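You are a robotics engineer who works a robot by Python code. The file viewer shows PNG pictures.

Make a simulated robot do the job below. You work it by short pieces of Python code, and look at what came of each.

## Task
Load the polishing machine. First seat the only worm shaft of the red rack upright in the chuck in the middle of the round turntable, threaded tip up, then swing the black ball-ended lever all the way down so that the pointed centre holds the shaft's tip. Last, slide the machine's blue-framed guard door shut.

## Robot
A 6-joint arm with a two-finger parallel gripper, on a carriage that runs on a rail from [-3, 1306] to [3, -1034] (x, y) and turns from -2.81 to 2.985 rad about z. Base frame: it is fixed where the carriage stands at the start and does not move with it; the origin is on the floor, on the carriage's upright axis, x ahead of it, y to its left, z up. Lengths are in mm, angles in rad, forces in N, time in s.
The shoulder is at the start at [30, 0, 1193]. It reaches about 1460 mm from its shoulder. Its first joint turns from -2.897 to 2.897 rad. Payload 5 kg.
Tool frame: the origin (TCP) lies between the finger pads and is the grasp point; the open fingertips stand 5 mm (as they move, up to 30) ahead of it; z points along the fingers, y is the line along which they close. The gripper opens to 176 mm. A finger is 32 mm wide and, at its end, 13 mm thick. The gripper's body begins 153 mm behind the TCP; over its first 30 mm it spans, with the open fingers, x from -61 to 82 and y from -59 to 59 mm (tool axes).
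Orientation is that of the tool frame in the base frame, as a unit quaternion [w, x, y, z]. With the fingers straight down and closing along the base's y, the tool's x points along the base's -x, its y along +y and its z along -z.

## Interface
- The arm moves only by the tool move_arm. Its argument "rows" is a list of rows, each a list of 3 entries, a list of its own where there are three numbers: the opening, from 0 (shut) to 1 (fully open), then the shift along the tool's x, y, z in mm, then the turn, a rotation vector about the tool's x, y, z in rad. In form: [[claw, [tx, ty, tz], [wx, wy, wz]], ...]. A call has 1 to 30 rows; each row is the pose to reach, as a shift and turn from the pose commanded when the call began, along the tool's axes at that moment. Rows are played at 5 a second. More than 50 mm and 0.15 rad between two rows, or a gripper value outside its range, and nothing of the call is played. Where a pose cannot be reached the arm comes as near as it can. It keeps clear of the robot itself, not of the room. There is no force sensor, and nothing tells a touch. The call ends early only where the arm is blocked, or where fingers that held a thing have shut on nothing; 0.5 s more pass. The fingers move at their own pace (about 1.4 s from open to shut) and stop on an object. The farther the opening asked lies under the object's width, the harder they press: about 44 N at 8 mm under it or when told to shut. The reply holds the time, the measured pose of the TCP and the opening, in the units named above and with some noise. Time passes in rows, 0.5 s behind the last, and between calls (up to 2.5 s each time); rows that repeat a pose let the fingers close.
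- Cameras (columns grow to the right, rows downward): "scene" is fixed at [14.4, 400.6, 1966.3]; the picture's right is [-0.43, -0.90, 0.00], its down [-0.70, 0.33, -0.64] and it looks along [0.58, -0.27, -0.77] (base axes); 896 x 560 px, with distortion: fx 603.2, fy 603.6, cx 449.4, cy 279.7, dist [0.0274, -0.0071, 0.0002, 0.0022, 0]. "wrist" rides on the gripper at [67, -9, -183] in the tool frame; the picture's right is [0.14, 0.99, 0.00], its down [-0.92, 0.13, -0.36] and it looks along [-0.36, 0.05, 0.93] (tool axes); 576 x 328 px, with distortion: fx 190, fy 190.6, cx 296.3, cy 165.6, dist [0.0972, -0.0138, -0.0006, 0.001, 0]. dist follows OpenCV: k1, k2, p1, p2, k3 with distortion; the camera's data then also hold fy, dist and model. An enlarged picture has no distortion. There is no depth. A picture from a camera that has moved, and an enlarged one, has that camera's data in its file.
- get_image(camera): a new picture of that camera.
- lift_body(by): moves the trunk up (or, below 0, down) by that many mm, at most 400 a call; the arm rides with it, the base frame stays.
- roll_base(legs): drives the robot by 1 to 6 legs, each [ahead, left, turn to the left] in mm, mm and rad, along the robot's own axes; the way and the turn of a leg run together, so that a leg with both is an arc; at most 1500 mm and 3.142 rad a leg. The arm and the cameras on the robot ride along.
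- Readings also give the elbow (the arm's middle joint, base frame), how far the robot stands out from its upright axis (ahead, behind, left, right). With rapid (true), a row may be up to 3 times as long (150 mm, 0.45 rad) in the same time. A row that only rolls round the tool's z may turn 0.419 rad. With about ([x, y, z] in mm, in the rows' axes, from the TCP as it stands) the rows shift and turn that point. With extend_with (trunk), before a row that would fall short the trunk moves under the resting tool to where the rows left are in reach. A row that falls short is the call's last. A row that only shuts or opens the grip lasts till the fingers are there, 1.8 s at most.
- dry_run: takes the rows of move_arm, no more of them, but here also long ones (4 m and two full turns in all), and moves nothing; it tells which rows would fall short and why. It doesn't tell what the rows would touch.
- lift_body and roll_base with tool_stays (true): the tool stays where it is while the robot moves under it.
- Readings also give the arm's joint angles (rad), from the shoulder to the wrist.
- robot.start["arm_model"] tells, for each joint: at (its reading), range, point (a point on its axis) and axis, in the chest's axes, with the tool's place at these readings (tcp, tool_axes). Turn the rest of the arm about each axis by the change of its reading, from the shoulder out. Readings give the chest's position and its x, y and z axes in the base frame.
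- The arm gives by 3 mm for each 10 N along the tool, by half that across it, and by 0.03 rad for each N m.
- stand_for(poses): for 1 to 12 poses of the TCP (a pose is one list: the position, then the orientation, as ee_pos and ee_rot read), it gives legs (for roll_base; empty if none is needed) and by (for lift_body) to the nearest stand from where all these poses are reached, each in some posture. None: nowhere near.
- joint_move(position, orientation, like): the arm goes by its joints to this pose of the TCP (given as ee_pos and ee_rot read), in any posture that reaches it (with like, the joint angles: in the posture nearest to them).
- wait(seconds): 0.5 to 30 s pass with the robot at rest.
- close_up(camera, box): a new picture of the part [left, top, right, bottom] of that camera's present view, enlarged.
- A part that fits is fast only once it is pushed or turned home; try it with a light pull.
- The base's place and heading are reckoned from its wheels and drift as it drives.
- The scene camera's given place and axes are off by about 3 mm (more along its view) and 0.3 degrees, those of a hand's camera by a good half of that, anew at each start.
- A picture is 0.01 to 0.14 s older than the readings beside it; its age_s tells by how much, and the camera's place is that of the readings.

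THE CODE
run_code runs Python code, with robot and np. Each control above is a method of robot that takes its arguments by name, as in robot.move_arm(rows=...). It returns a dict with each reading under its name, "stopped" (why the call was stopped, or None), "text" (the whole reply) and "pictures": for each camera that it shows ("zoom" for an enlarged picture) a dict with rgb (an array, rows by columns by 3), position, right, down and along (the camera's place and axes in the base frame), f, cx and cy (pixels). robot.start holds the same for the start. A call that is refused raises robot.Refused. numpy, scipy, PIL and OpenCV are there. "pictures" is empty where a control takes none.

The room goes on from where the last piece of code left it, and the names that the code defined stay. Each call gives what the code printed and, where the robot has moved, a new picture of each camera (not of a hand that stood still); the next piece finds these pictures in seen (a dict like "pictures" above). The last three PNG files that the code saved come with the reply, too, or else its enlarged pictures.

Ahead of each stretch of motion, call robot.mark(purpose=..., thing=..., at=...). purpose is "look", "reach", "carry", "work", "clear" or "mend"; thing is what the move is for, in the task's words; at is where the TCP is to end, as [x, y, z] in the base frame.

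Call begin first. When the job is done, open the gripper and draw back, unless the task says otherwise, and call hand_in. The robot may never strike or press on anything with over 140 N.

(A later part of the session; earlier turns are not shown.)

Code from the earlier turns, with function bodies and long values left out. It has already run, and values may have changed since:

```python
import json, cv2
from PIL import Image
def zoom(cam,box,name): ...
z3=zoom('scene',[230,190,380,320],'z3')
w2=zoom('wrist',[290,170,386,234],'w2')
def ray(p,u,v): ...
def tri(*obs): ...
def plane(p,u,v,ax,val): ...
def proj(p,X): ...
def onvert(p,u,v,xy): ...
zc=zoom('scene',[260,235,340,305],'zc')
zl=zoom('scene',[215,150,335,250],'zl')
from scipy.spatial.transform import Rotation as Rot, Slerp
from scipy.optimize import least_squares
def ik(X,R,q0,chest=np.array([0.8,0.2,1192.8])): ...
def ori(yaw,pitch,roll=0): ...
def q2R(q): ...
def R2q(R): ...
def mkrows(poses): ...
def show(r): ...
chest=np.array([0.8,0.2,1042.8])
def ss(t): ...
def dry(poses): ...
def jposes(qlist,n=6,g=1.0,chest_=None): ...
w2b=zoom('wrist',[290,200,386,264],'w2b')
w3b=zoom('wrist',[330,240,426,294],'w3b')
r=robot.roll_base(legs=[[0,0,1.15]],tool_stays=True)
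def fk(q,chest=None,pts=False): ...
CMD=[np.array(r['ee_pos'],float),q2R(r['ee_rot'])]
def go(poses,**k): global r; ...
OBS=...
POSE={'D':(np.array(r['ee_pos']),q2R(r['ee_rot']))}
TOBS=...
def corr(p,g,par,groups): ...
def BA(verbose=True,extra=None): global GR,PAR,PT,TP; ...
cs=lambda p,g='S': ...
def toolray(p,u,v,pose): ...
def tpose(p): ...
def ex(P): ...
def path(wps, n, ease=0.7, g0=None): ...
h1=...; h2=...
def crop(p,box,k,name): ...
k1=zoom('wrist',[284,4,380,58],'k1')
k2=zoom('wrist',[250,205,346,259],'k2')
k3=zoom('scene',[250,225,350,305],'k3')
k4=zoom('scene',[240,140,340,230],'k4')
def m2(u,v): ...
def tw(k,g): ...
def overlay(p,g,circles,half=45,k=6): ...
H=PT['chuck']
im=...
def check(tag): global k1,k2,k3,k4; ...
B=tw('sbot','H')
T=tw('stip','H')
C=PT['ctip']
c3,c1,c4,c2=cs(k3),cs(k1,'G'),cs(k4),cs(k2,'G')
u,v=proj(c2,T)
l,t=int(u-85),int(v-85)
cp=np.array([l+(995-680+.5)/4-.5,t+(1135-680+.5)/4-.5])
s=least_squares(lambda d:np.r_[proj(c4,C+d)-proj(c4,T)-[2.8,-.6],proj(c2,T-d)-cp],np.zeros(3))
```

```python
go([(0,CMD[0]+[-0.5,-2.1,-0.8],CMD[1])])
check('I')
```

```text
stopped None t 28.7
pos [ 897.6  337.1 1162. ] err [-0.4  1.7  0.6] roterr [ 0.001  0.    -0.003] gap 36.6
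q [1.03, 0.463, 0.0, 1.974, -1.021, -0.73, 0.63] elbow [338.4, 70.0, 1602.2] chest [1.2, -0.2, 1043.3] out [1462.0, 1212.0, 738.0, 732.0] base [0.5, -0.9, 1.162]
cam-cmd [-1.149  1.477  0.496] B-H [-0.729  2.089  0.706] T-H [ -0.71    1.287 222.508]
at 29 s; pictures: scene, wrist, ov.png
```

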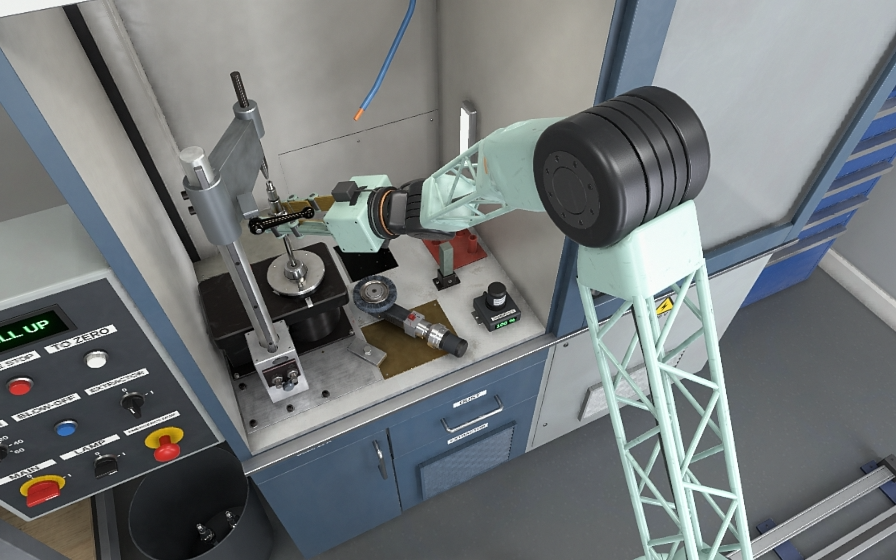

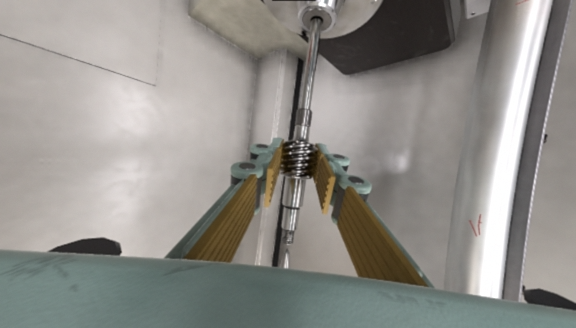

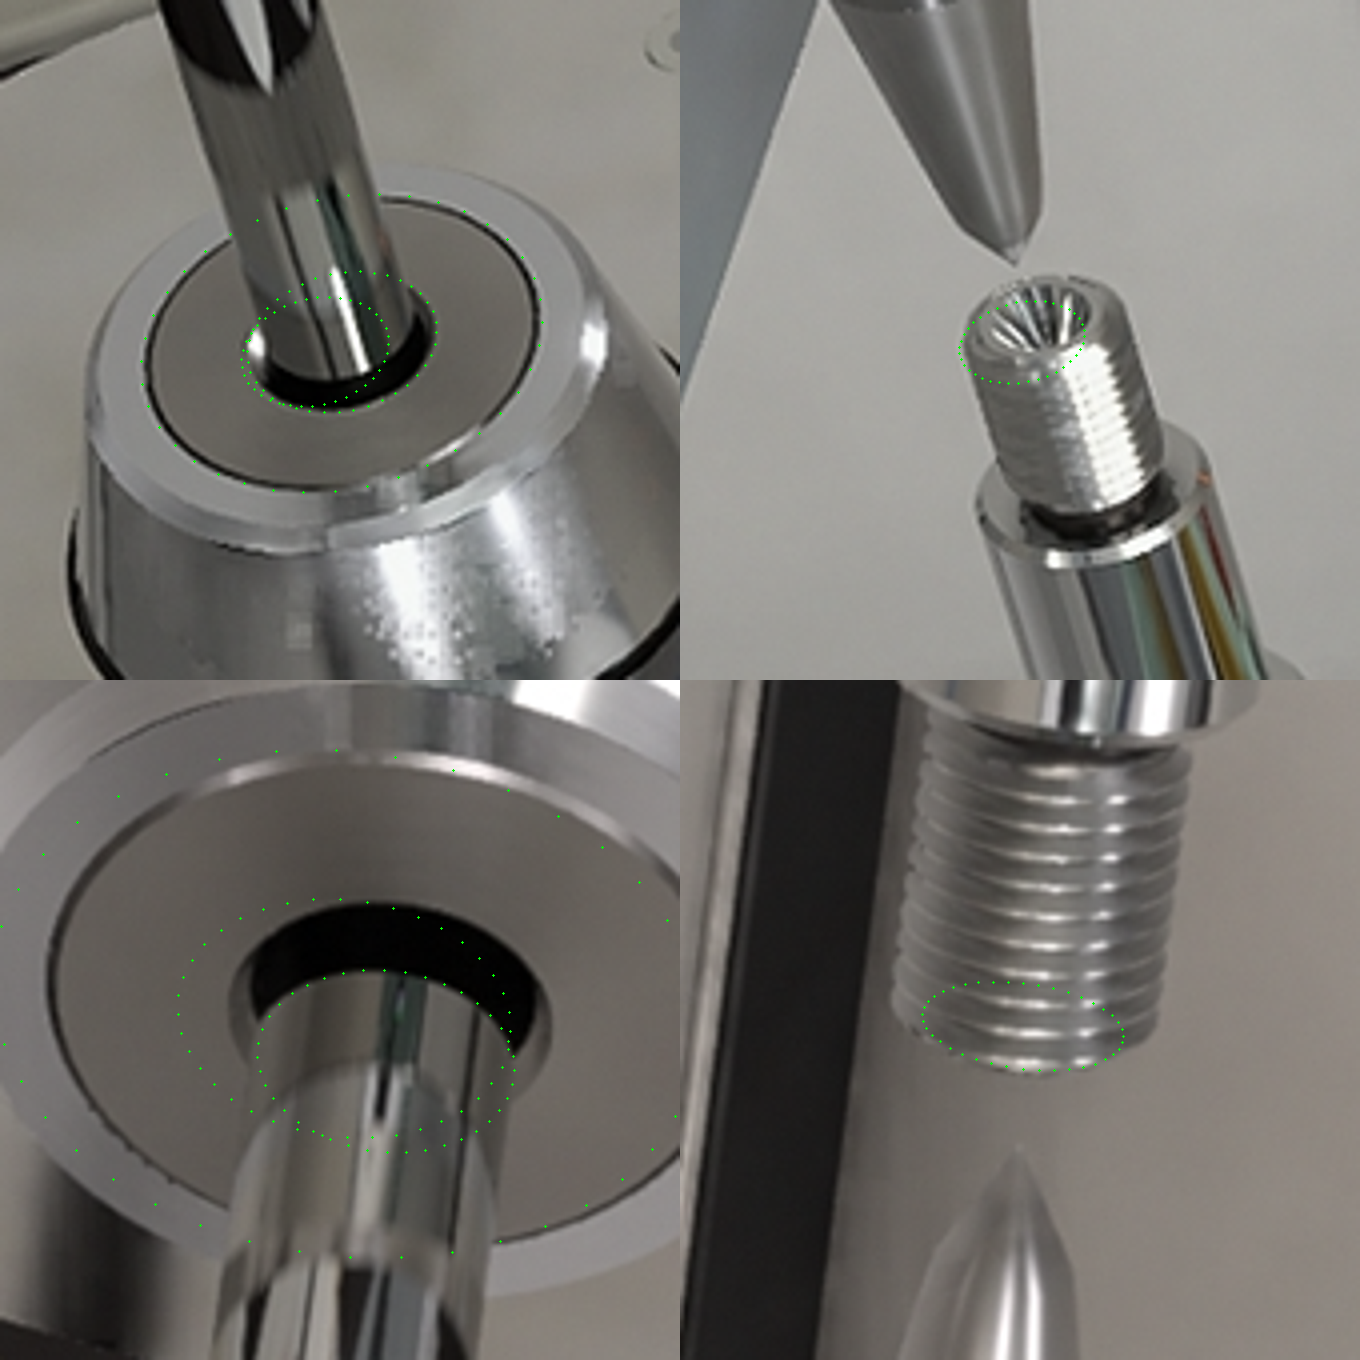

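```python
B=tw('sbot','I');c3,c1=cs(k3),cs(k1,'G')
s=least_squares(lambda d:np.r_[proj(c3,H+d)-proj(c3,B)-[4.5,-6.7],proj(c1,B-d)-proj(c1,H)-[11,0.3]],np.zeros(3));print('B-H',s.x,s.fun);dB=s.x
def snap(): return robot.close_up(camera='scene',box=[240,170,390,280])['pictures']['zoom']
ref=snap();T0=H+dB+[0,0,221.8];Z0=CMD[0][2]
def track(ref,p,X,half=16,search=120):
    u,v=np.round(proj(cs(ref),X)).astype(int)
    g=lambda a:cv2.cvtColor(a['rgb'],cv2.COLOR_RGB2GRAY).astype(np.float32)
    tpl=g(ref)[v-half:v+half+1,u-half:u+half+1];l,t=max(0,u-search),max(0,v-search)
    m=cv2.matchTemplate(g(p)[t:v+search,l:u+search],tpl,cv2.TM_CCOEFF_NORMED);j,i=np.unravel_index(m.argmax(),m.shape)
    sub=lambda a,b,c:(a-c)/(2*(a-2*b+c))
    d=np.array([l+i+half+sub(*m[j,i-1:i+2])-u,t+j+half+sub(*m[j-1:j+2,i])-v])
    Y=plane(cs(p),*(proj(cs(ref),X)+d),0,X[0]);return Y-X,round(float(m.max()),2)
robot.mark(purpose='carry',thing='worm shaft into the chuck',at=[898,335,1128])
X1=CMD[0]-[dB[0],dB[1],0]
go([(0,X1-[0,0,d],CMD[1]) for d in (1.5,3.5,6,10,15,20,24,27)])
p=snap();print('cmd',CMD[0][2]-Z0,track(ref,p,T0))
Image.fromarray(np.vstack([ref['rgb'],p['rgb']])).save('m.png')
```

```text
B-H [0.099 0.229 1.52 ] [ 0.297  0.921  0.344 -0.327]
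stopped None t 30.7
pos [ 899.7  337.3 1135.4] err [1.799 2.129 1.   ] roterr [ 0.006  0.007 -0.003] gap 36.6
q [1.031, 0.494, 0.0, 1.988, -0.99, -0.756, 0.586] elbow [357.4, 72.8, 1594.7] chest [1.1, -0.2, 1043.3] out [1462.0, 1212.0, 738.0, 733.0] base [0.5, -0.9, 1.162]
cmd -27.0 (array([  0.   ,  -0.784, -24.363]), 0.86)
at 31 s; pictures: scene, wrist, m.png
```

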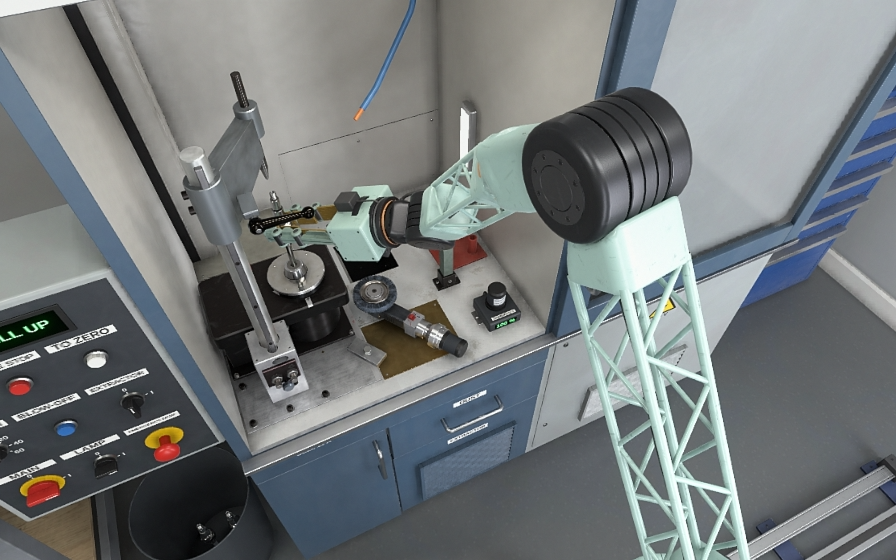

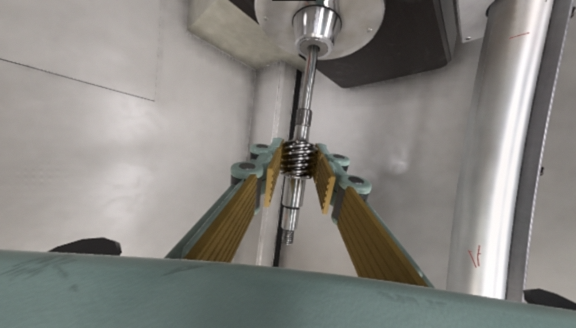

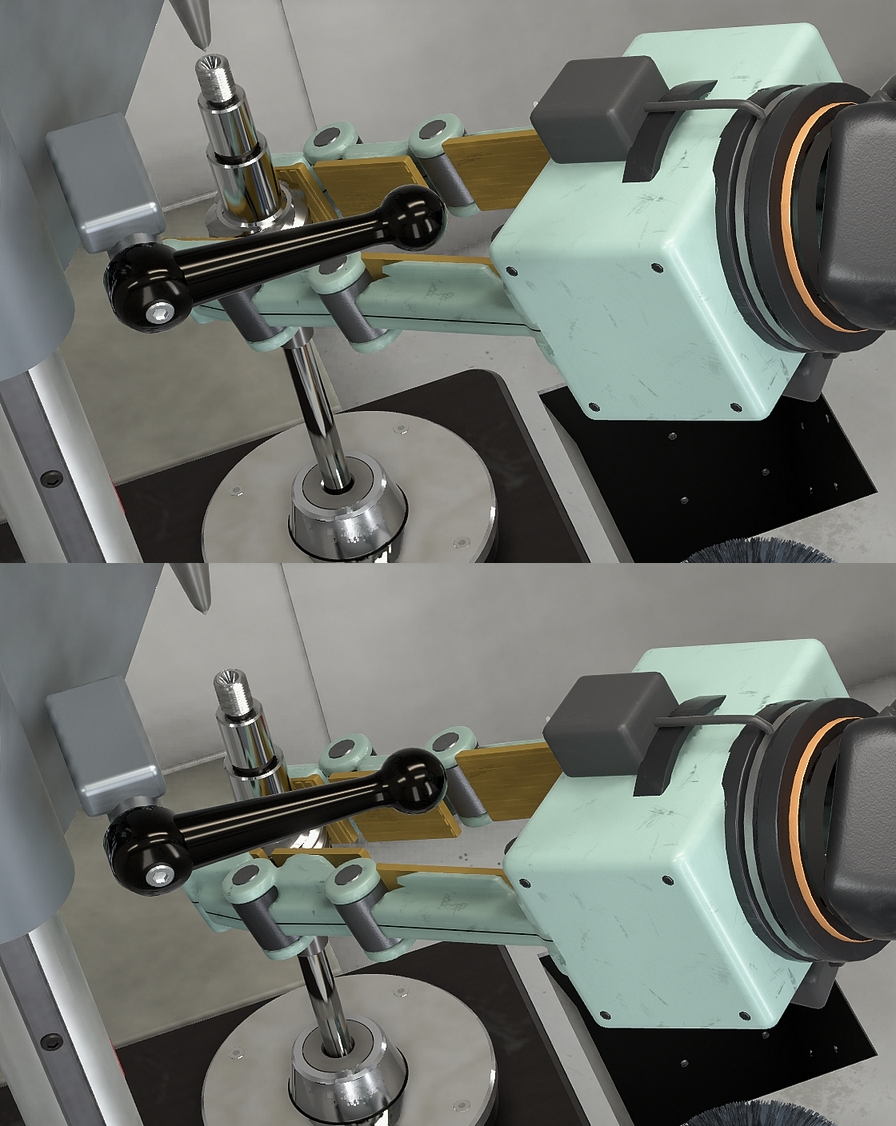

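```python
from scipy.ndimage import map_coordinates, gaussian_filter
from scipy.optimize import minimize
tipref=k2
def depth(guess,save=True):
    w=robot.close_up(camera='wrist',box=[255,20,375,88])['pictures']['zoom'];t_=robot.close_up(camera='wrist',box=[250,205,346,259])['pictures']['zoom']
    X,R=tpose(w);B=X+R@PT['sbot'];T=X+R@PT['stip'];a=(T-B)/np.linalg.norm(T-B);c=cs(w,'G')
    g=gaussian_filter(cv2.cvtColor(w['rgb'],cv2.COLOR_RGB2GRAY).astype(float),1.0)
    an=np.radians(np.r_[np.arange(35,140,3),-np.arange(35,140,3)]+45);ring=np.c_[np.cos(an),np.sin(an),0*an]
    def smp(Hc,rad):
        q=Hc+rad*ring-c['position'];u=c['f']*(q@c['right'])/(q@c['along'])+c['cx'];v=c['f']*(q@c['down'])/(q@c['along'])+c['cy']
        return map_coordinates(g,[v,u],order=1)
    def cost(x):
        Hc=B+a*x[0]+R[:,1]*x[1];return np.mean(smp(Hc,x[2])-np.minimum(smp(Hc,x[2]+.7),smp(Hc,x[2]-.7)))
    best=min(([d,l,rad] for d in np.arange(guess-9,guess+4,.3) for l in np.arange(-1.2,1.3,.3) for rad in (14.2,14.4,14.6)),key=cost)
    s=minimize(cost,best,method='Nelder-Mead',options=dict(initial_simplex=np.array(best)+np.vstack([np.zeros(3),.1*np.eye(3)])))
    gg=lambda a:cv2.cvtColor(a['rgb'],cv2.COLOR_RGB2GRAY).astype(np.float32)
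    m=cv2.matchTemplate(gg(t_),gg(tipref)[130:245,195:270],cv2.TM_CCOEFF_NORMED);j,i=np.unravel_index(m.argmax(),m.shape)
    print('depth,lat,rad',s.x.round(2),'score',round(s.fun,1),'tip shift px',i-195,j-130,round(m.max(),2))
    if save: Image.fromarray(overlay(w,'G',[(B+a*s.x[0]+R[:,1]*s.x[1],s.x[2])],100,4)).save('ov.png')
    return s.x[0],(j-130)*.17
depth(25.5)
```

```text
depth,lat,rad [23.73  0.51 14.1 ] score -15.2 tip shift px -1 0 0.95
at 31 s; pictures: ov.png
```

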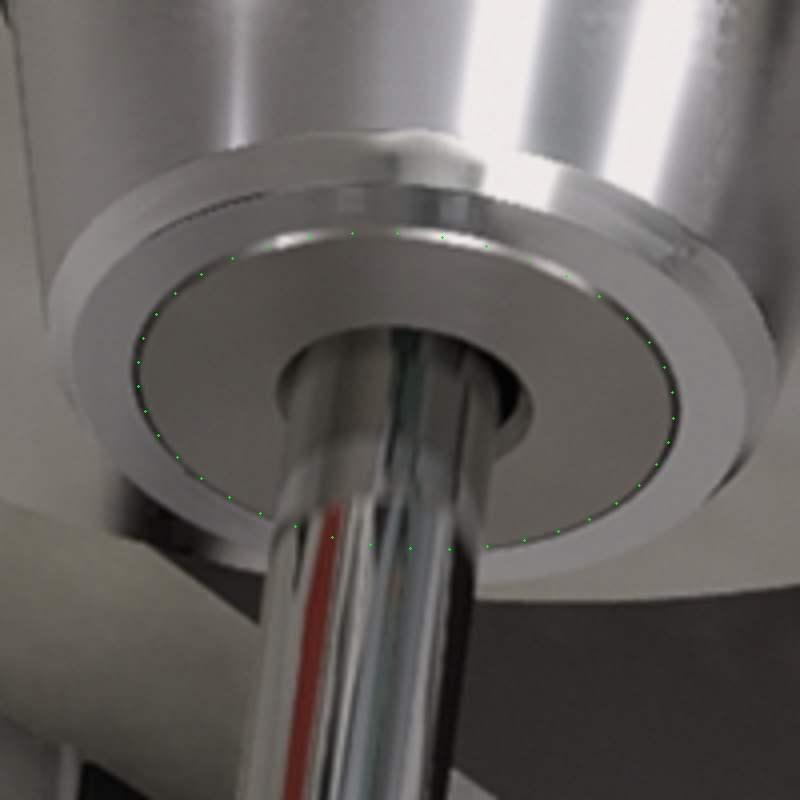

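```python
d0=23.73
robot.mark(purpose='work',thing='press the worm shaft home in the chuck',at=[898,335,1128])
for i in range(6):
    go([(0,CMD[0]-[0,0,2],CMD[1]),(0,CMD[0]-[0,0,4],CMD[1])])
    d,sl=depth(d0+4);p=snap();print('cmd',CMD[0][2]-Z0,track(ref,p,T0))
    adv=d-sl-d0;d0=d-sl
    if adv<2.8: break
Image.fromarray(p['rgb']).save('m.png')
```

```text
stopped None t 31.4
pos [ 897.5  335.7 1131.1] err [-0.401  0.529  0.7  ] roterr [ 0.003  0.001 -0.003] gap 36.6
q [1.031, 0.499, 0.0, 1.997, -0.969, -0.763, 0.56] elbow [358.4, 72.9, 1595.0] chest [1.2, -0.2, 1043.3] out [1462.0, 1212.0, 738.0, 733.0] base [0.5, -0.9, 1.162]
depth,lat,rad [29.1   0.75 14.05] score -15.5 tip shift px -2 -1 0.95
cmd -31.0 (array([ -0.   ,  -1.387, -29.911]), 0.83)
stopped None t 31.9
pos [ 897.2  335.2 1130.6] err [-0.701  0.029  4.2  ] roterr [ 0.007 -0.004 -0.006] gap 36.6
q [1.031, 0.501, 0.0, 2.0, -0.958, -0.771, 0.55] elbow [361.4, 73.0, 1593.1] chest [0.8, -0.3, 1043.4] out [1462.0, 1212.0, 738.0, 733.0] base [0.5, -0.9, 1.162]
depth,lat,rad [29.54  0.92 14.07] score -16.6 tip shift px -2 -1 0.94
cmd -35.0 (array([  0.   ,  -2.114, -31.165]), 0.87)
at 32 s; pictures: scene, wrist, ov.png, m.png
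```

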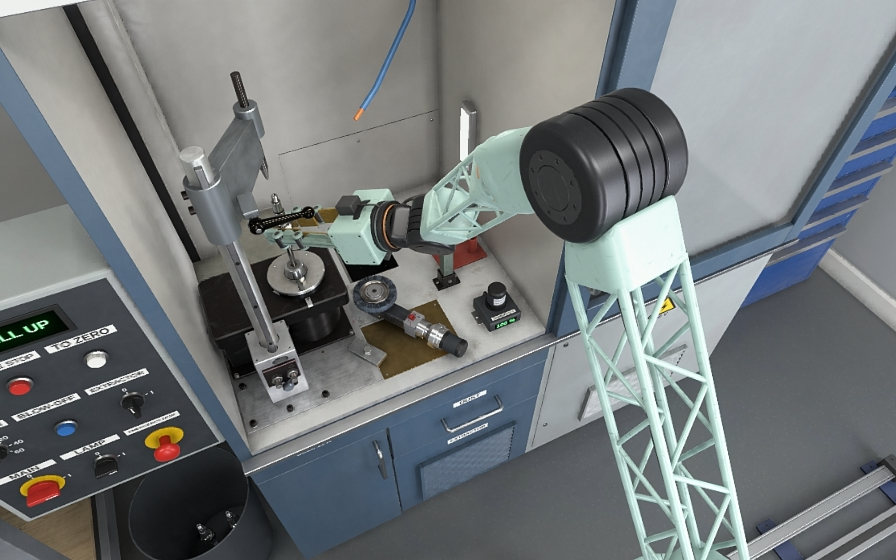

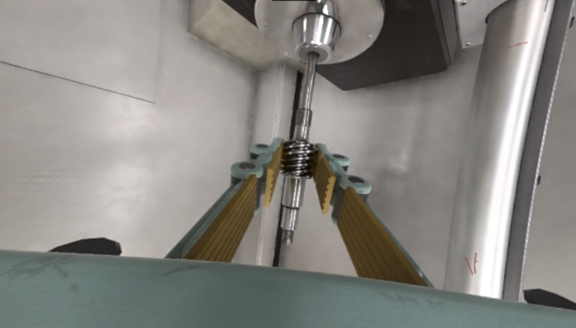

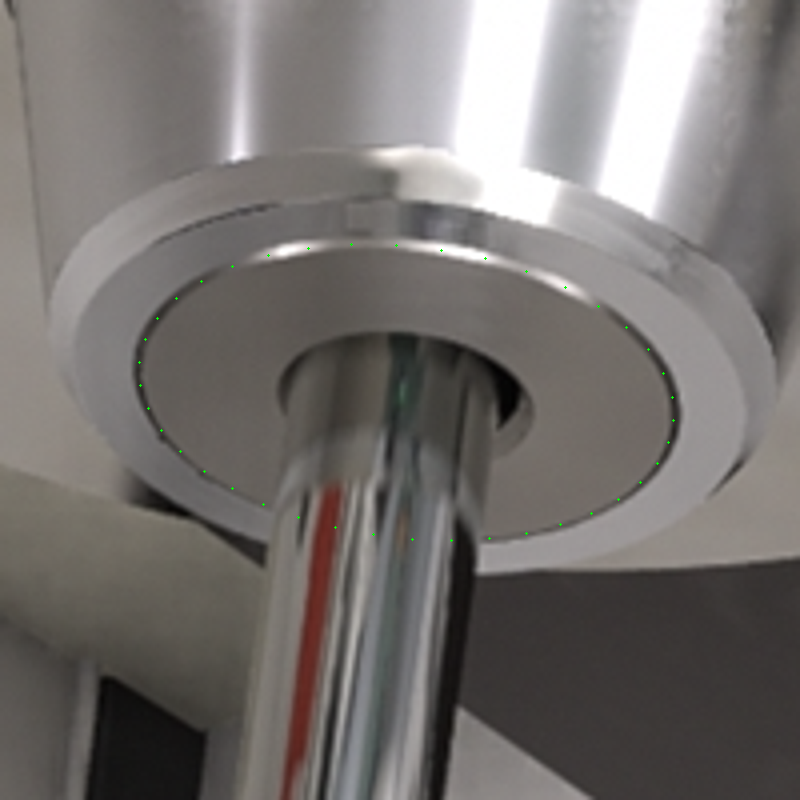

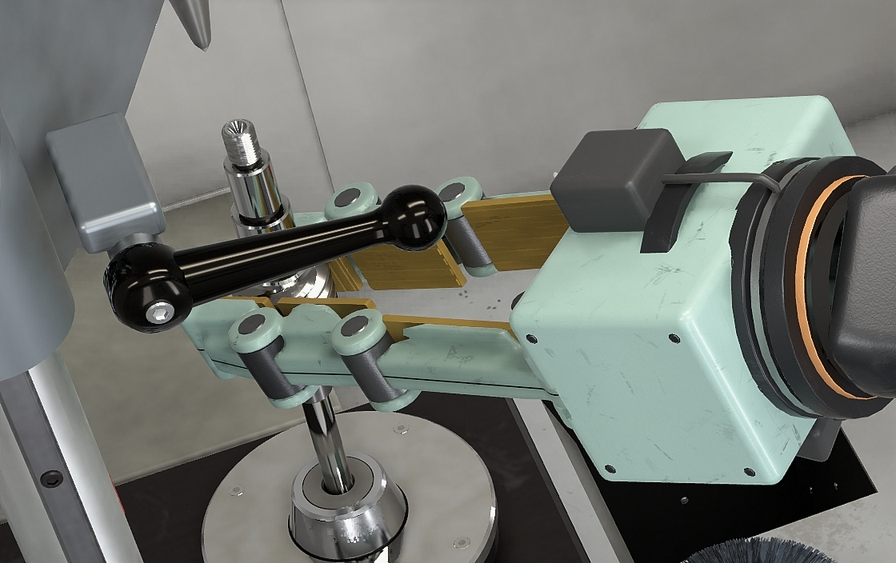

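```python
sh_=CMD[1][:,1]*0.9+np.array([0.7,0.7,0])
go([(0,CMD[0]+sh_-[0,0,1],CMD[1]),(0,CMD[0]+sh_-[0,0,3],CMD[1])])
d,sl=depth(33);p=snap();print('cmd',CMD[0][2]-Z0,track(ref,p,T0))
```

```text
stopped None t 32.6
pos [ 897.1  336.1 1130.6] err [-0.864 -0.408  7.2  ] roterr [ 0.001 -0.003 -0.005] gap 36.6
q [1.03, 0.501, 0.0, 1.998, -0.958, -0.764, 0.546] elbow [361.4, 73.3, 1589.3] chest [0.7, -0.4, 1043.4] out [1462.0, 1212.0, 738.0, 732.0] base [0.5, -1.0, 1.162]
depth,lat,rad [29.54  0.74 14.08] score -15.2 tip shift px -3 -1 0.95
cmd -38.0 (array([ -0.   ,  -0.746, -31.175]), 0.81)
at 33 s; pictures: scene, wrist, ov.png
```

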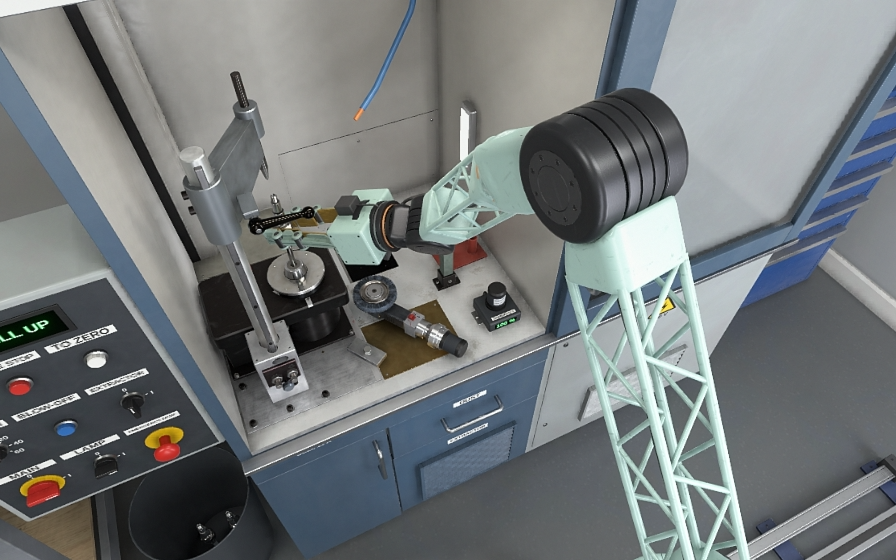

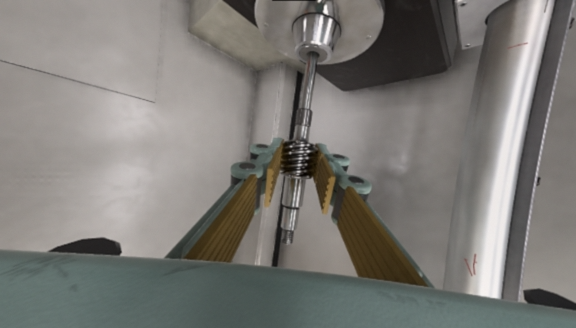

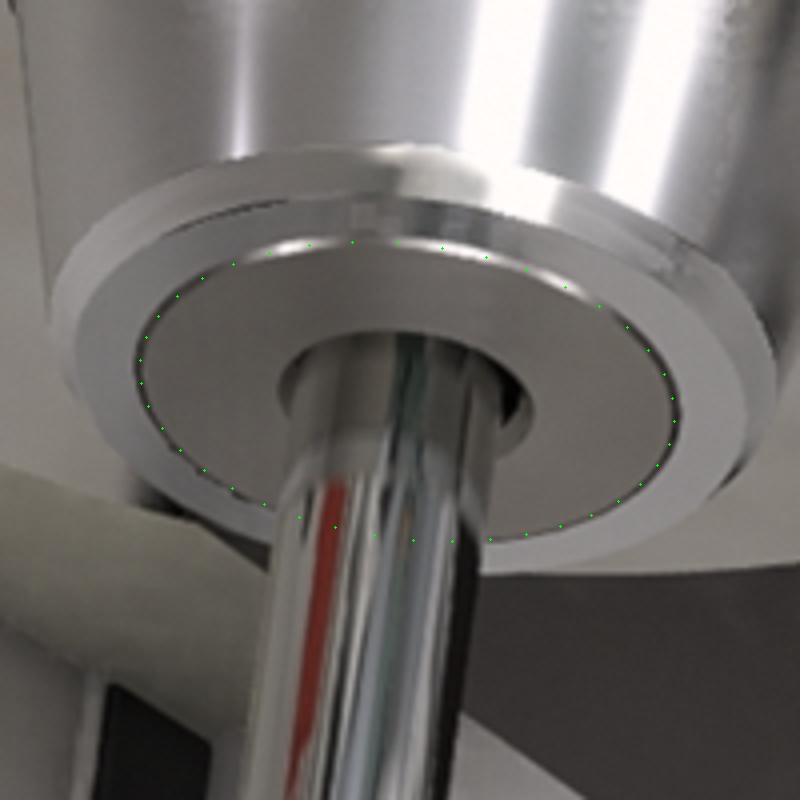

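```python
robot.mark(purpose='clear',thing='worm shaft',at=(CMD[0]+[0,0,6.3]).tolist())
Xr=CMD[0]+[0,0.3,6.3]
go([(0,Xr-[0,0,2],CMD[1]),(0,Xr,CMD[1]),(62/176,Xr,CMD[1])]);GRIP=62/176
p=snap();print(track(ref,p,T0))
k2=robot.close_up(camera='wrist',box=[250,205,346,259])['pictures']['zoom'];k4=robot.close_up(camera='scene',box=[240,150,340,240])['pictures']['zoom']
depth(30,False)
Ti=H+[0,0,221.8-29.6]
Image.fromarray(np.hstack([overlay(k4,'S',[(Ti,4.4)],85,4),overlay(k2,'G',[(Ti,4.4)],85,4)])).save('ov.png')
```

```text
stopped None t 33.7
pos [ 898.6  337.2 1130.4] err [0.636 0.392 0.7  ] roterr [ 0.005 -0.001 -0.001] gap 61.9
q [1.03, 0.501, 0.0, 1.995, -0.965, -0.766, 0.557] elbow [361.4, 73.3, 1589.3] chest [1.0, -0.2, 1043.3] out [1462.0, 1212.0, 738.0, 745.0] base [0.5, -0.9, 1.162]
(array([ -0.   ,   1.463, -32.023]), 0.87)
depth,lat,rad [27.92  0.51 14.16] score -16.7 tip shift px 10 -5 0.95
at 34 s; pictures: scene, wrist, ov.png
```

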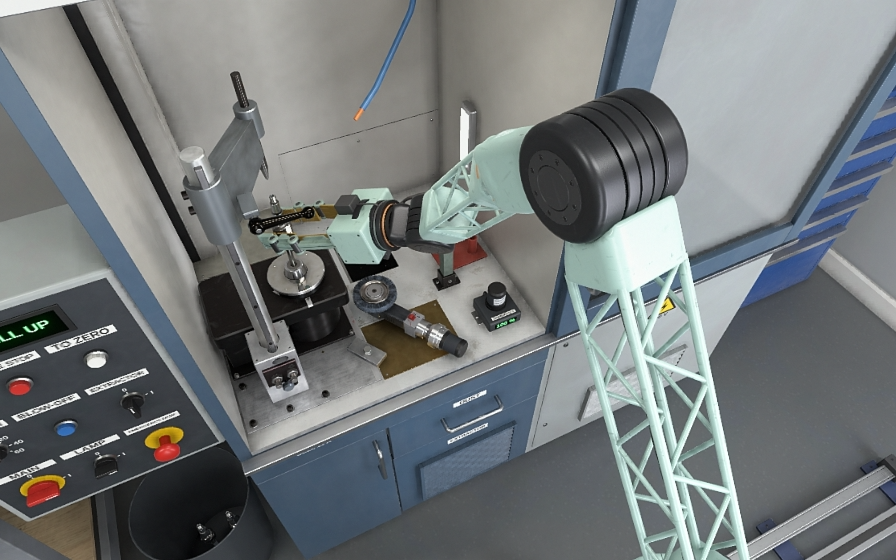

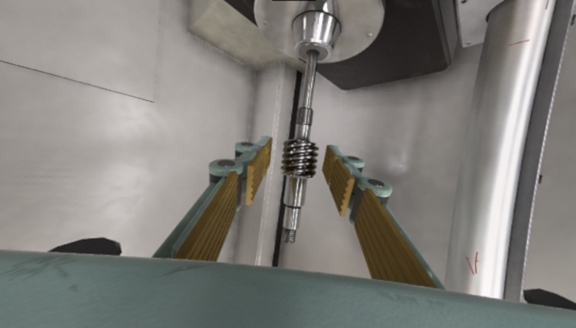

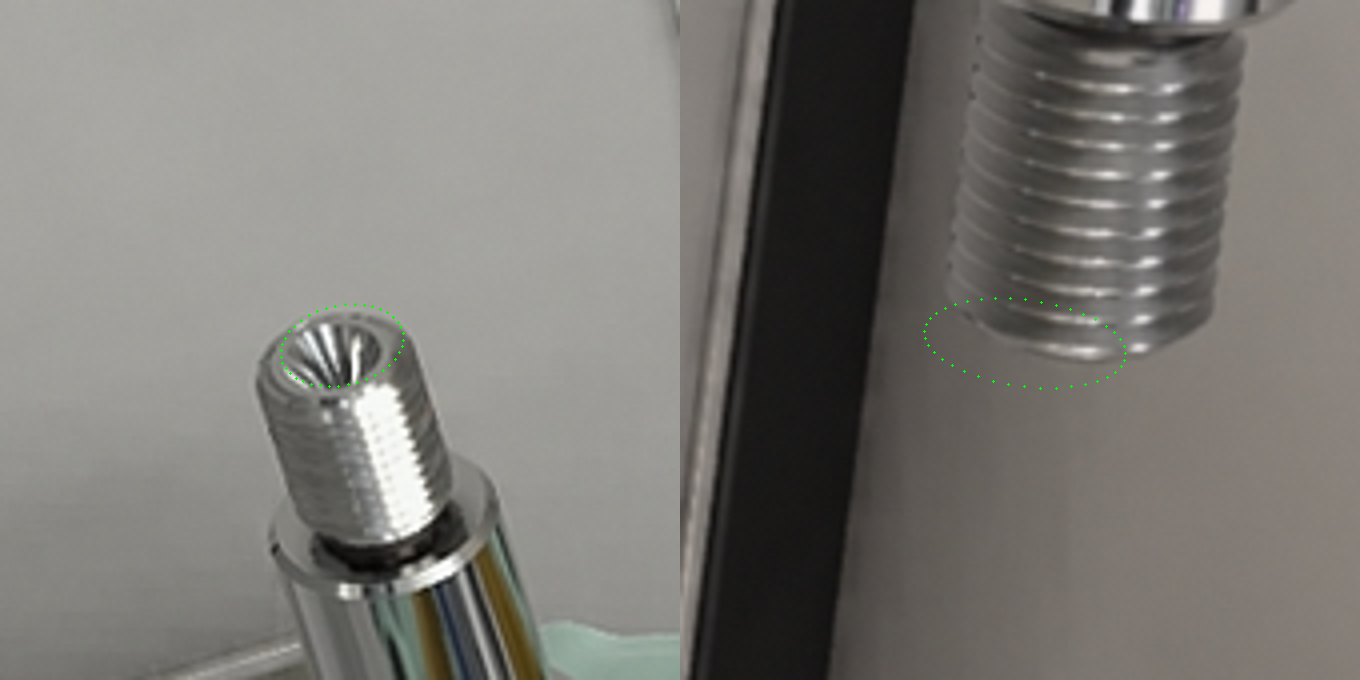

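```python
wcol=zoom('wrist',[420,100,576,190],'wcol');scol=zoom('scene',[205,195,325,300],'scol')
c=cs(scol)
im=scol['rgb'].copy()
HUB=np.array([724.3,385.5,1315.7]);BALL=PT['ball'].copy()
def ballat(a): return HUB+Rot.from_rotvec([np.radians(a),0,0]).apply(BALL-HUB)
for a in range(0,121,15): cv2.circle(im,tuple(int(v) for v in proj(c,ballat(a))),3,(0,255,0),-1)
cv2.circle(im,tuple(int(v) for v in proj(c,HUB)),45,(0,255,0),1)
Image.fromarray(im).save('scol.png')
print('key screws',tri((cs(z3),155,318),(cs(w2,'A'),478,225),(cs(w3b,'B'),437,95)),tri((cs(z3),234,506),(cs(w2,'A'),414,126),(cs(w2b,'B'),504,108)))
```

```text
wcol (326, 576, 3) {'position': array([ 765.8,  192. , 1130.2]), 'right': array([-0.732,  0.669, -0.129]), 'down': array([-0.11 ,  0.07 ,  0.992]), 'along': array([0.672, 0.74 , 0.023]), 'f': 721.8, 'cx': -406.6, 'cy': 237.1, 'age_s': 0.045}
scol (563, 896, 3) {'position': array([  14.4,  400.6, 1966.3]), 'right': array([-0.426, -0.905,  0.   ]), 'down': array([-0.698,  0.329, -0.636]), 'along': array([ 0.575, -0.271, -0.772]), 'f': 3239.2, 'cx': 1437.0, 'cy': 454.2, 'age_s': 0.023}
key screws (array([ 740.379,  432.875, 1236.779]), [0.3, 0.5, 0.4]) (array([ 740.079,  432.483, 1121.232]), [0.4, 0.4, 0.3])
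at 34 s; pictures: wcol.png, scol.png
```

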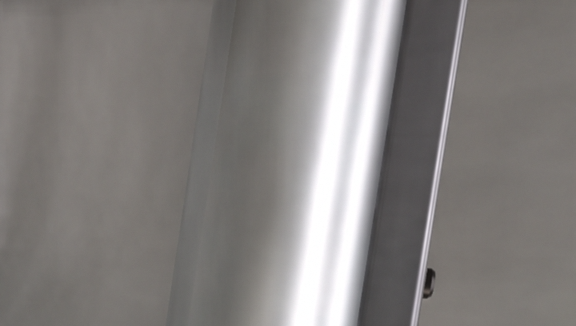

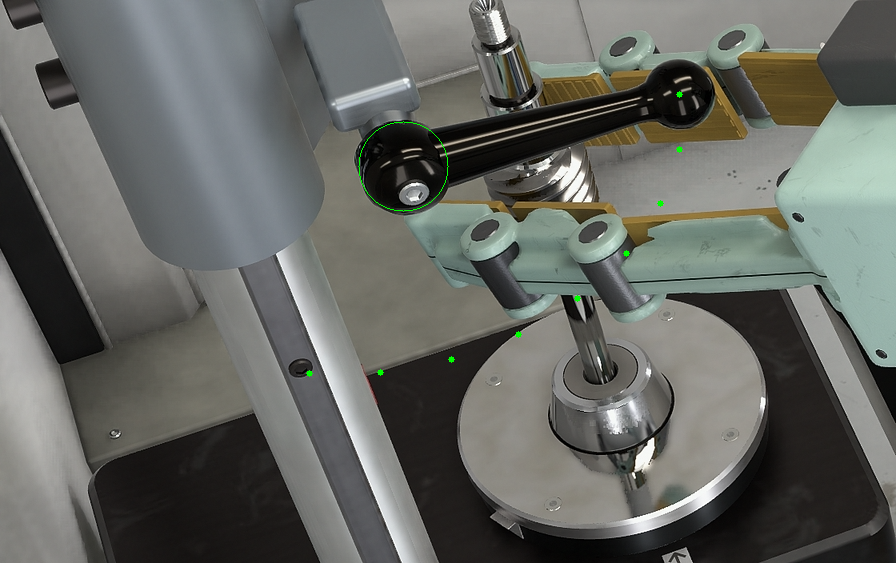

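```python
Rl=ori(0,0,-90)
P=path([(62/176,[848,287,1133],ori(43,20)),(56/176,[770,278,1160],ori(15,17,-20)),(48/176,[682,295,1225],ori(2,10,-58)),(44/176,[662,305,1292],ori(0,2,-85)),(44/176,[668,305.6,1310.5],Rl)],24,ease=0.6)
def boxd(p,lo,hi): return np.linalg.norm(np.maximum(0,np.maximum(np.array(lo)-p,p-np.array(hi))))
def clear(g,X,R,pts):
    h=g*88;bs=[([-20,h,-160],[20,h+32,30]),([-20,-h-32,-160],[20,-h,30]),([-85,-62,-400],[90,62,-150])]
    return min(boxd(R.T@(np.array(p)-X),*b)-rad for p,rad in pts for b in bs)
lev=[(HUB+(BALL-HUB)*t,12) for t in np.linspace(0,1,6)]
shf=[([899,338.3,z],19 if 1105<z<1155 else 11) for z in range(1025,1220,10)]
col=[([762,432.7,z],22 if z<1275 else 30) for z in range(1000,1450,15)]
q=np.array(r['joint angles'])
for g,X,R in P:
    q,e=ik(X,R,q,chest);print(X.round(),q.round(2),[round(clear(g,X,R,o)) for o in (lev,shf,col)])
def levpose(a,g,ahead=13):
    R=ori(0,0,-90+a);return (g,ballat(a)-ahead*R[:,2],R)
print(dry(P+[levpose(a,.1) for a in (0,30,60,90,105)]))
```

```text
[ 889.  326. 1130.] [ 1.04  0.49  0.    2.02 -0.98 -0.78  0.55] [45, 10, 80]
[ 878.  312. 1130.] [ 1.06  0.47  0.    2.05 -0.98 -0.79  0.54] [49, 8, 82]
[ 865.  298. 1131.] [ 1.08  0.45  0.    2.08 -0.97 -0.8   0.52] [53, 13, 83]
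[ 851.  288. 1133.] [ 1.09  0.43  0.    2.12 -0.95 -0.81  0.5 ] [56, 25, 81]
[ 837.  285. 1135.] [ 1.08  0.41  0.    2.16 -0.89 -0.8   0.45] [55, 37, 76]
[ 822.  282. 1138.] [ 1.04  0.37  0.    2.22 -0.73 -0.77  0.33] [54, 47, 72]
[ 808.  280. 1143.] [ 0.98  0.34  0.    2.28 -0.48 -0.75  0.13] [58, 60, 69]
[ 793.  279. 1149.] [ 0.9   0.31  0.    2.33 -0.19 -0.75 -0.11] [63, 71, 68]
[ 779.  278. 1156.] [ 0.83  0.29  0.    2.37  0.05 -0.78 -0.32] [71, 83, 67]
[ 764.  278. 1163.] [ 0.79  0.27  0.    2.39  0.16 -0.81 -0.46] [81, 97, 66]
[ 747.  280. 1172.] [ 0.75  0.25  0.    2.42  0.27 -0.83 -0.61] [93, 114, 65]
[ 730.  282. 1181.] [ 0.7   0.23  0.    2.43  0.38 -0.85 -0.77] [84, 131, 67]
[ 714.  286. 1192.] [ 0.65  0.21  0.    2.45  0.49 -0.88 -0.93] [70, 146, 71]
[ 700.  289. 1203.] [ 0.6   0.19  0.    2.46  0.59 -0.92 -1.09] [55, 159, 76]
[ 689.  293. 1215.] [ 0.55  0.19  0.    2.46  0.68 -0.96 -1.24] [40, 171, 82]
[ 681.  295. 1227.] [ 0.51  0.18  0.    2.46  0.74 -1.01 -1.36] [26, 180, 86]
[ 675.  298. 1238.] [ 0.49  0.18  0.    2.46  0.78 -1.04 -1.47] [13, 186, 90]
[ 670.  300. 1250.] [ 0.47  0.17  0.    2.46  0.8  -1.07 -1.57] [7, 191, 94]
[ 666.  302. 1261.] [ 0.46  0.16  0.    2.46  0.81 -1.09 -1.66] [11, 195, 97]
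[ 664.  303. 1272.] [ 0.45  0.15  0.    2.45  0.82 -1.1  -1.75] [15, 198, 100]
[ 662.  304. 1283.] [ 0.45  0.14  0.    2.45  0.82 -1.12 -1.82] [18, 199, 99]
[ 662.  305. 1293.] [ 0.44  0.14  0.    2.45  0.81 -1.13 -1.88] [20, 199, 98]
[ 665.  305. 1302.] [ 0.45  0.14  0.    2.44  0.81 -1.14 -1.93] [20, 197, 96]
[ 668.  306. 1310.] [ 0.45  0.13  0.    2.43  0.8  -1.15 -1.97] [22, 195, 95]
every row is in reach
at 34 s; pictures: scene, wrist
```

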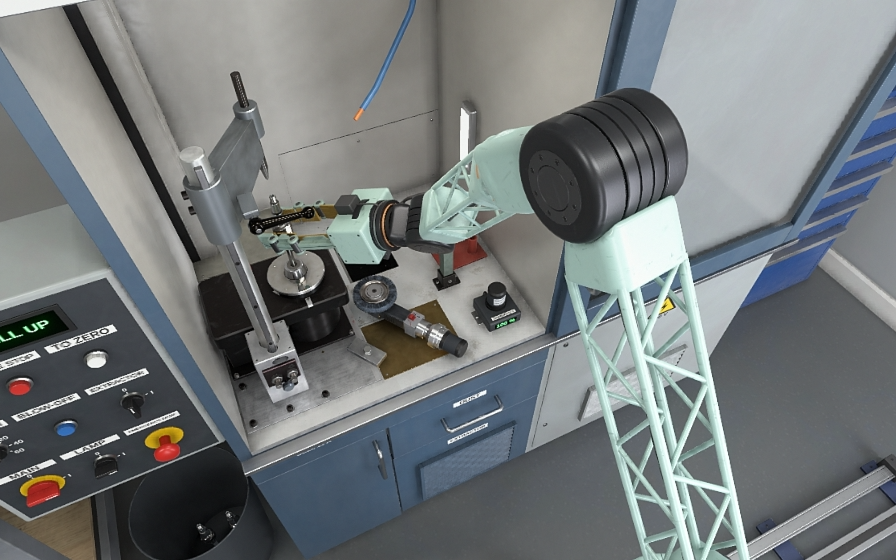

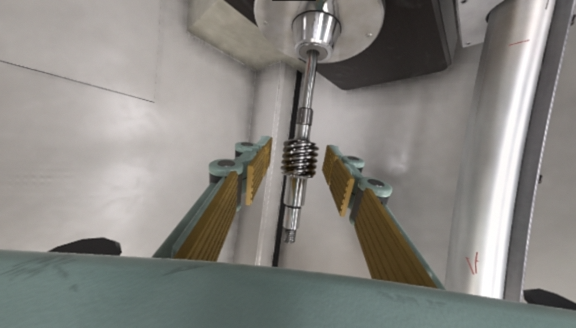

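```python
P=path([(64/176,[870,308.8,1131],ori(45,20)),(64/176,[846,288,1133],ori(42,20)),(56/176,[770,279,1156],ori(15,17,-20)),(48/176,[674,296,1212],ori(2,11,-58)),(44/176,[655,305,1286],ori(0,2,-85)),(44/176,[664,305.6,1310.5],Rl)],25,ease=0.6)
cl=np.array([[clear(g,X,R,o) for o in (lev,shf,col)] for g,X,R in P]).min(0);t=dry(P);print(cl,t)
assert cl.min()>9 and t.startswith('every')
robot.mark(purpose='reach',thing='black ball-ended lever',at=[711,306,1310])
go(P);GRIP=44/176
l1=zoom('wrist',[215,120,375,270],'l1');l2=zoom('wrist',[250,120,346,174],'l2');l3=zoom('wrist',[240,185,336,239],'l3')
ls=zoom('scene',[225,160,385,300],'ls')
Image.fromarray(np.vstack([np.hstack([l2['rgb'],l1['rgb']]),np.hstack([l3['rgb'],0*l3['rgb']])])).save('m.png')
```

```text
[18.288 11.774 64.356] every row is in reach
stopped None t 39.7
pos [ 663.4  304.9 1310.8] err [-0.6 -0.7  0.3] roterr [-0.     0.     0.004] gap 43.2
q [0.445, 0.131, 0.0, 2.436, 0.801, -1.147, -1.97] elbow [112.3, 113.5, 1684.0] chest [0.8, -0.3, 1043.3] out [1462.0, 1212.0, 738.0, 629.0] base [0.5, -0.9, 1.162]
l1 (326, 576, 3) {'position': array([ 480.1,  238.3, 1321.6]), 'right': array([-0.002, -0.137, -0.991]), 'down': array([-0.365,  0.922, -0.127]), 'along': array([ 0.931,  0.361, -0.051]), 'f': 422.8, 'cx': 290.9, 'cy': 100.5, 'age_s': 0.054}
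l2 (326, 576, 3) {'position': array([ 480.1,  238.3, 1321.6]), 'right': array([-0.002, -0.137, -0.991]), 'down': array([-0.365,  0.922, -0.127]), 'along': array([ 0.931,  0.361, -0.051]), 'f': 1147.5, 'cx': 278.0, 'cy': 274.3, 'age_s': 0.054}
l3 (326, 576, 3) {'position': array([ 480.1,  238.3, 1321.6]), 'right': array([-0.002, -0.137, -0.991]), 'down': array([-0.365,  0.922, -0.127]), 'along': array([ 0.931,  0.361, -0.051]), 'f': 1148.5, 'cx': 337.2, 'cy': -113.1, 'age_s': 0.054}
ls (563, 896, 3) {'position': array([  14.4,  400.6, 1966.3]), 'right': array([-0.426, -0.905,  0.   ]), 'down': array([-0.698,  0.329, -0.636]), 'along': array([ 0.575, -0.271, -0.772]), 'f': 2429.9, 'cx': 1029.0, 'cy': 481.4, 'age_s': 0.032}
at 40 s; pictures: scene, wrist, l3.png, ls.png, m.png
```

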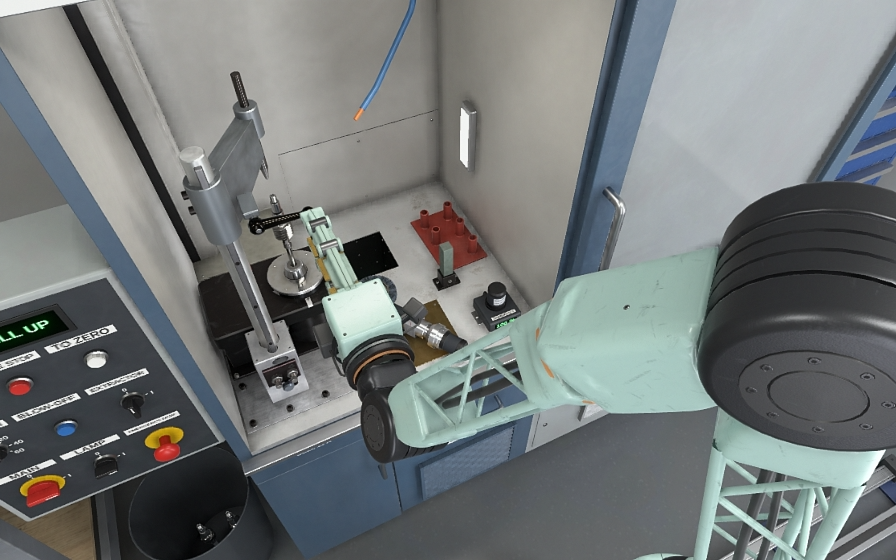

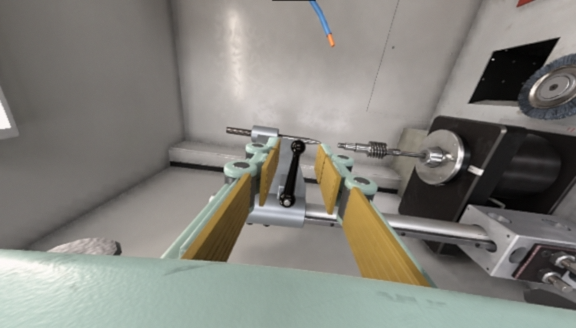

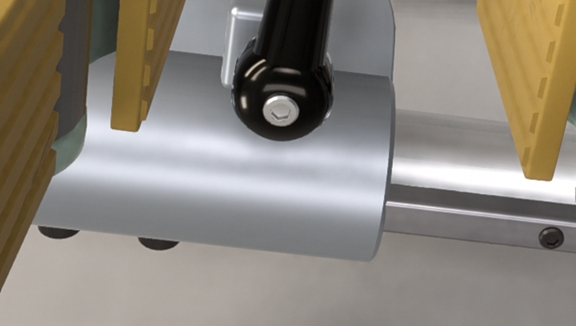

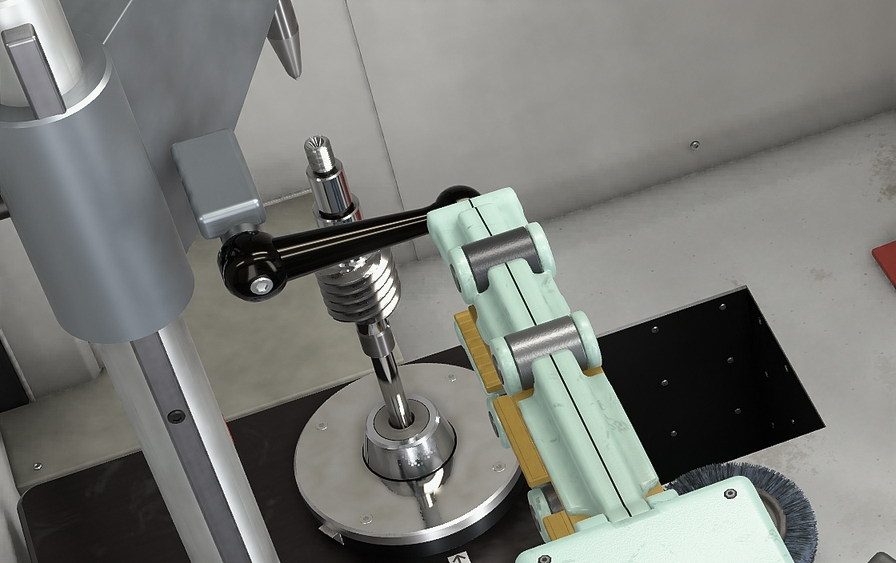

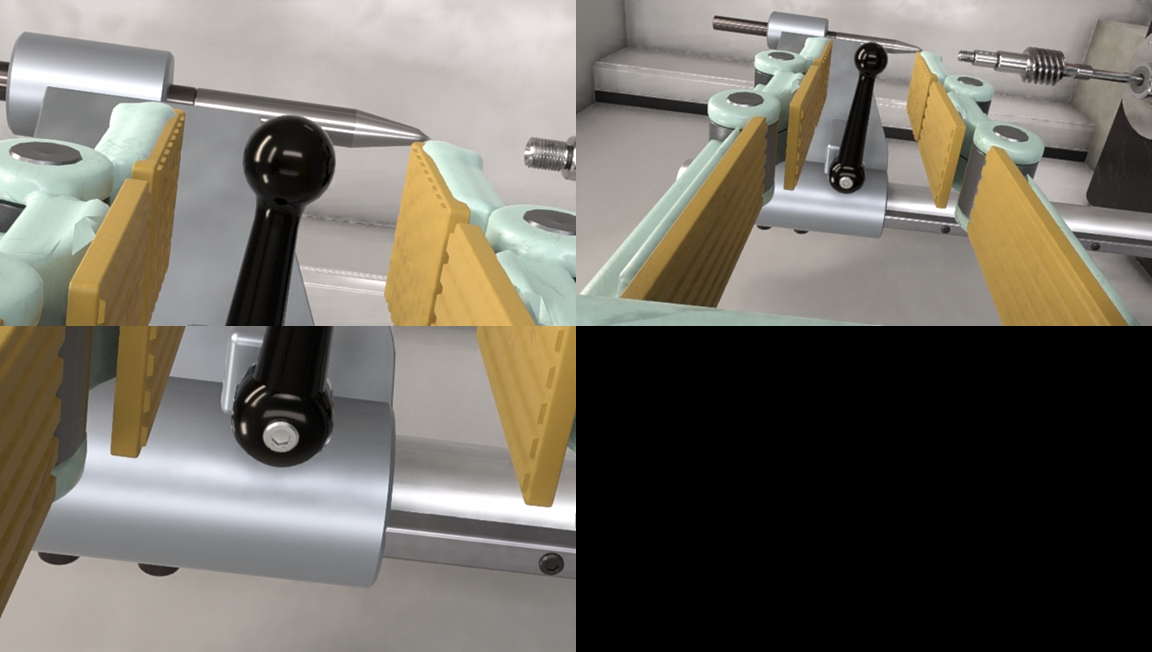

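```python
POSE['J']=tpose(l2);print(POSE['J'][0]-CMD[0])
OBS['ball'].append((l2,289.5,161,'J'));OBS['hub'].append((l3,280.5,111,'J'))
OBS['key']=[(z3,155,318,'S'),(w2,478,225,'A'),(w3b,437,95,'B'),(l3,551,238,'J')]
OBS['hubc']=[(zl,345.5,431,'S'),(l3,282,91,'J')]
OBS['tip2']=[(ls,317.5,142,'S'),(l2,526,152.5,'J')]
BA(extra=ex,verbose=False)
for k in('ball','hub','hubc','key','chuck','ctip','tip2'): print(k,PT[k])
print(PAR[15+6*GR.index('J'):][:6])
for k in('ball','hub','hubc','tip2'): print(k,[ (proj(cs(p,g),PT[k])-[u,v]).round(1) for p,u,v,g in OBS[k]])
```

```text
[-0.763  0.125  1.663]
ball [ 723.467  305.671 1310.679]
hub [ 712.547  385.734 1315.565]
hubc [ 722.109  385.995 1315.731]
key [ 739.841  433.14  1236.268]
chuck [ 899.015  338.633 1022.759]
ctip [ 899.105  338.658 1251.964]
tip2 [ 898.319  338.42  1215.076]
[ 0.475 -0.192  0.13  -0.    -0.001 -0.001]
ball [array([1.1, 1.1]), array([ 0.1, -0.1]), array([-0.6,  2.9]), array([0.1, 0.8])]
hub [array([ 0., -1.]), array([ 1.5, -0.2]), array([-0.3, -0.7]), array([ 0.2, -0. ])]
hubc [array([-0.4,  0.8]), array([-0.3, -0.7])]
tip2 [array([-0.3,  0.4]), array([-0.1, -0.4])]
at 40 s; pictures: none, as the robot has not moved
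```

```python
off=np.array([0.5,0,-1.3])
HUB=np.array([723.5,385.8,1315.6])+off;BALL=np.array([723.5,305.7,1310.7])+off
def levpose(a,g,ahead=12):
    R=ori(0,0,-87+a);return (g,ballat(a)-ahead*R[:,2],R)
def tsnap(): return robot.close_up(camera='scene',box=[200,60,330,225])['pictures']['zoom']
tref=tsnap();ROD=np.array([899.1,338.7,1459])
robot.mark(purpose='reach',thing='black ball-ended lever',at=levpose(0,0)[1].tolist())
GL=15/176
P=path([levpose(0,36/176)],6);go(P+[levpose(0,GL)]);GRIP=GL
assert 16<r['finger_gap']<23
robot.mark(purpose='work',thing='swing the black ball-ended lever down',at=levpose(80,0)[1].tolist())
go([levpose(45*(0.6*ss(i/10)+0.4*i/10),GL) for i in range(1,11)]);ANG=45
p=tsnap();print('rod',track(tref,p,ROD,14,150))
k4=zoom('scene',[235,150,335,240],'k4');lw=zoom('wrist',[260,90,420,180],'lw')
```

```text
stopped None t 42.1
pos [ 712.2  307.  1310.3] err [0.2 1.3 0.9] roterr [ 0.002 -0.002 -0.   ] gap 20.0
q [0.513, 0.182, 0.0, 2.367, 0.742, -1.112, -1.906] elbow [141.3, 124.8, 1673.1] chest [1.0, -0.2, 1043.3] out [1462.0, 1212.0, 738.0, 629.0] base [0.5, -0.9, 1.162]
stopped None t 44.5
pos [ 713.3  334.8 1254.8] err [1.3   2.174 0.604] roterr [ 0.007 -0.007  0.006] gap 20.0
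q [0.469, 0.29, 0.0, 2.393, 0.738, -1.229, -1.028] elbow [191.2, 174.1, 1652.9] chest [1.3, 0.1, 1043.3] out [1462.0, 1212.0, 738.0, 629.0] base [0.5, -0.9, 1.162]
rod (array([  0.   ,  -0.005, -35.824]), 0.87)
k4 (563, 896, 3) {'position': array([  14.4,  400.6, 1966.3]), 'right': array([-0.426, -0.905,  0.   ]), 'down': array([-0.698,  0.329, -0.636]), 'along': array([ 0.575, -0.271, -0.772]), 'f': 3779.1, 'cx': 1476.9, 'cy': 811.1, 'age_s': 0.04}
lw (326, 576, 3) {'position': array([ 528.9,  282.6, 1208.5]), 'right': array([ 0.001,  0.649, -0.761]), 'down': array([-0.373,  0.706,  0.602]), 'along': array([0.928, 0.283, 0.242]), 'f': 701.9, 'cx': 134.7, 'cy': 273.3, 'age_s': 0.028}
at 45 s; pictures: scene, wrist, k4.png, lw.png
```

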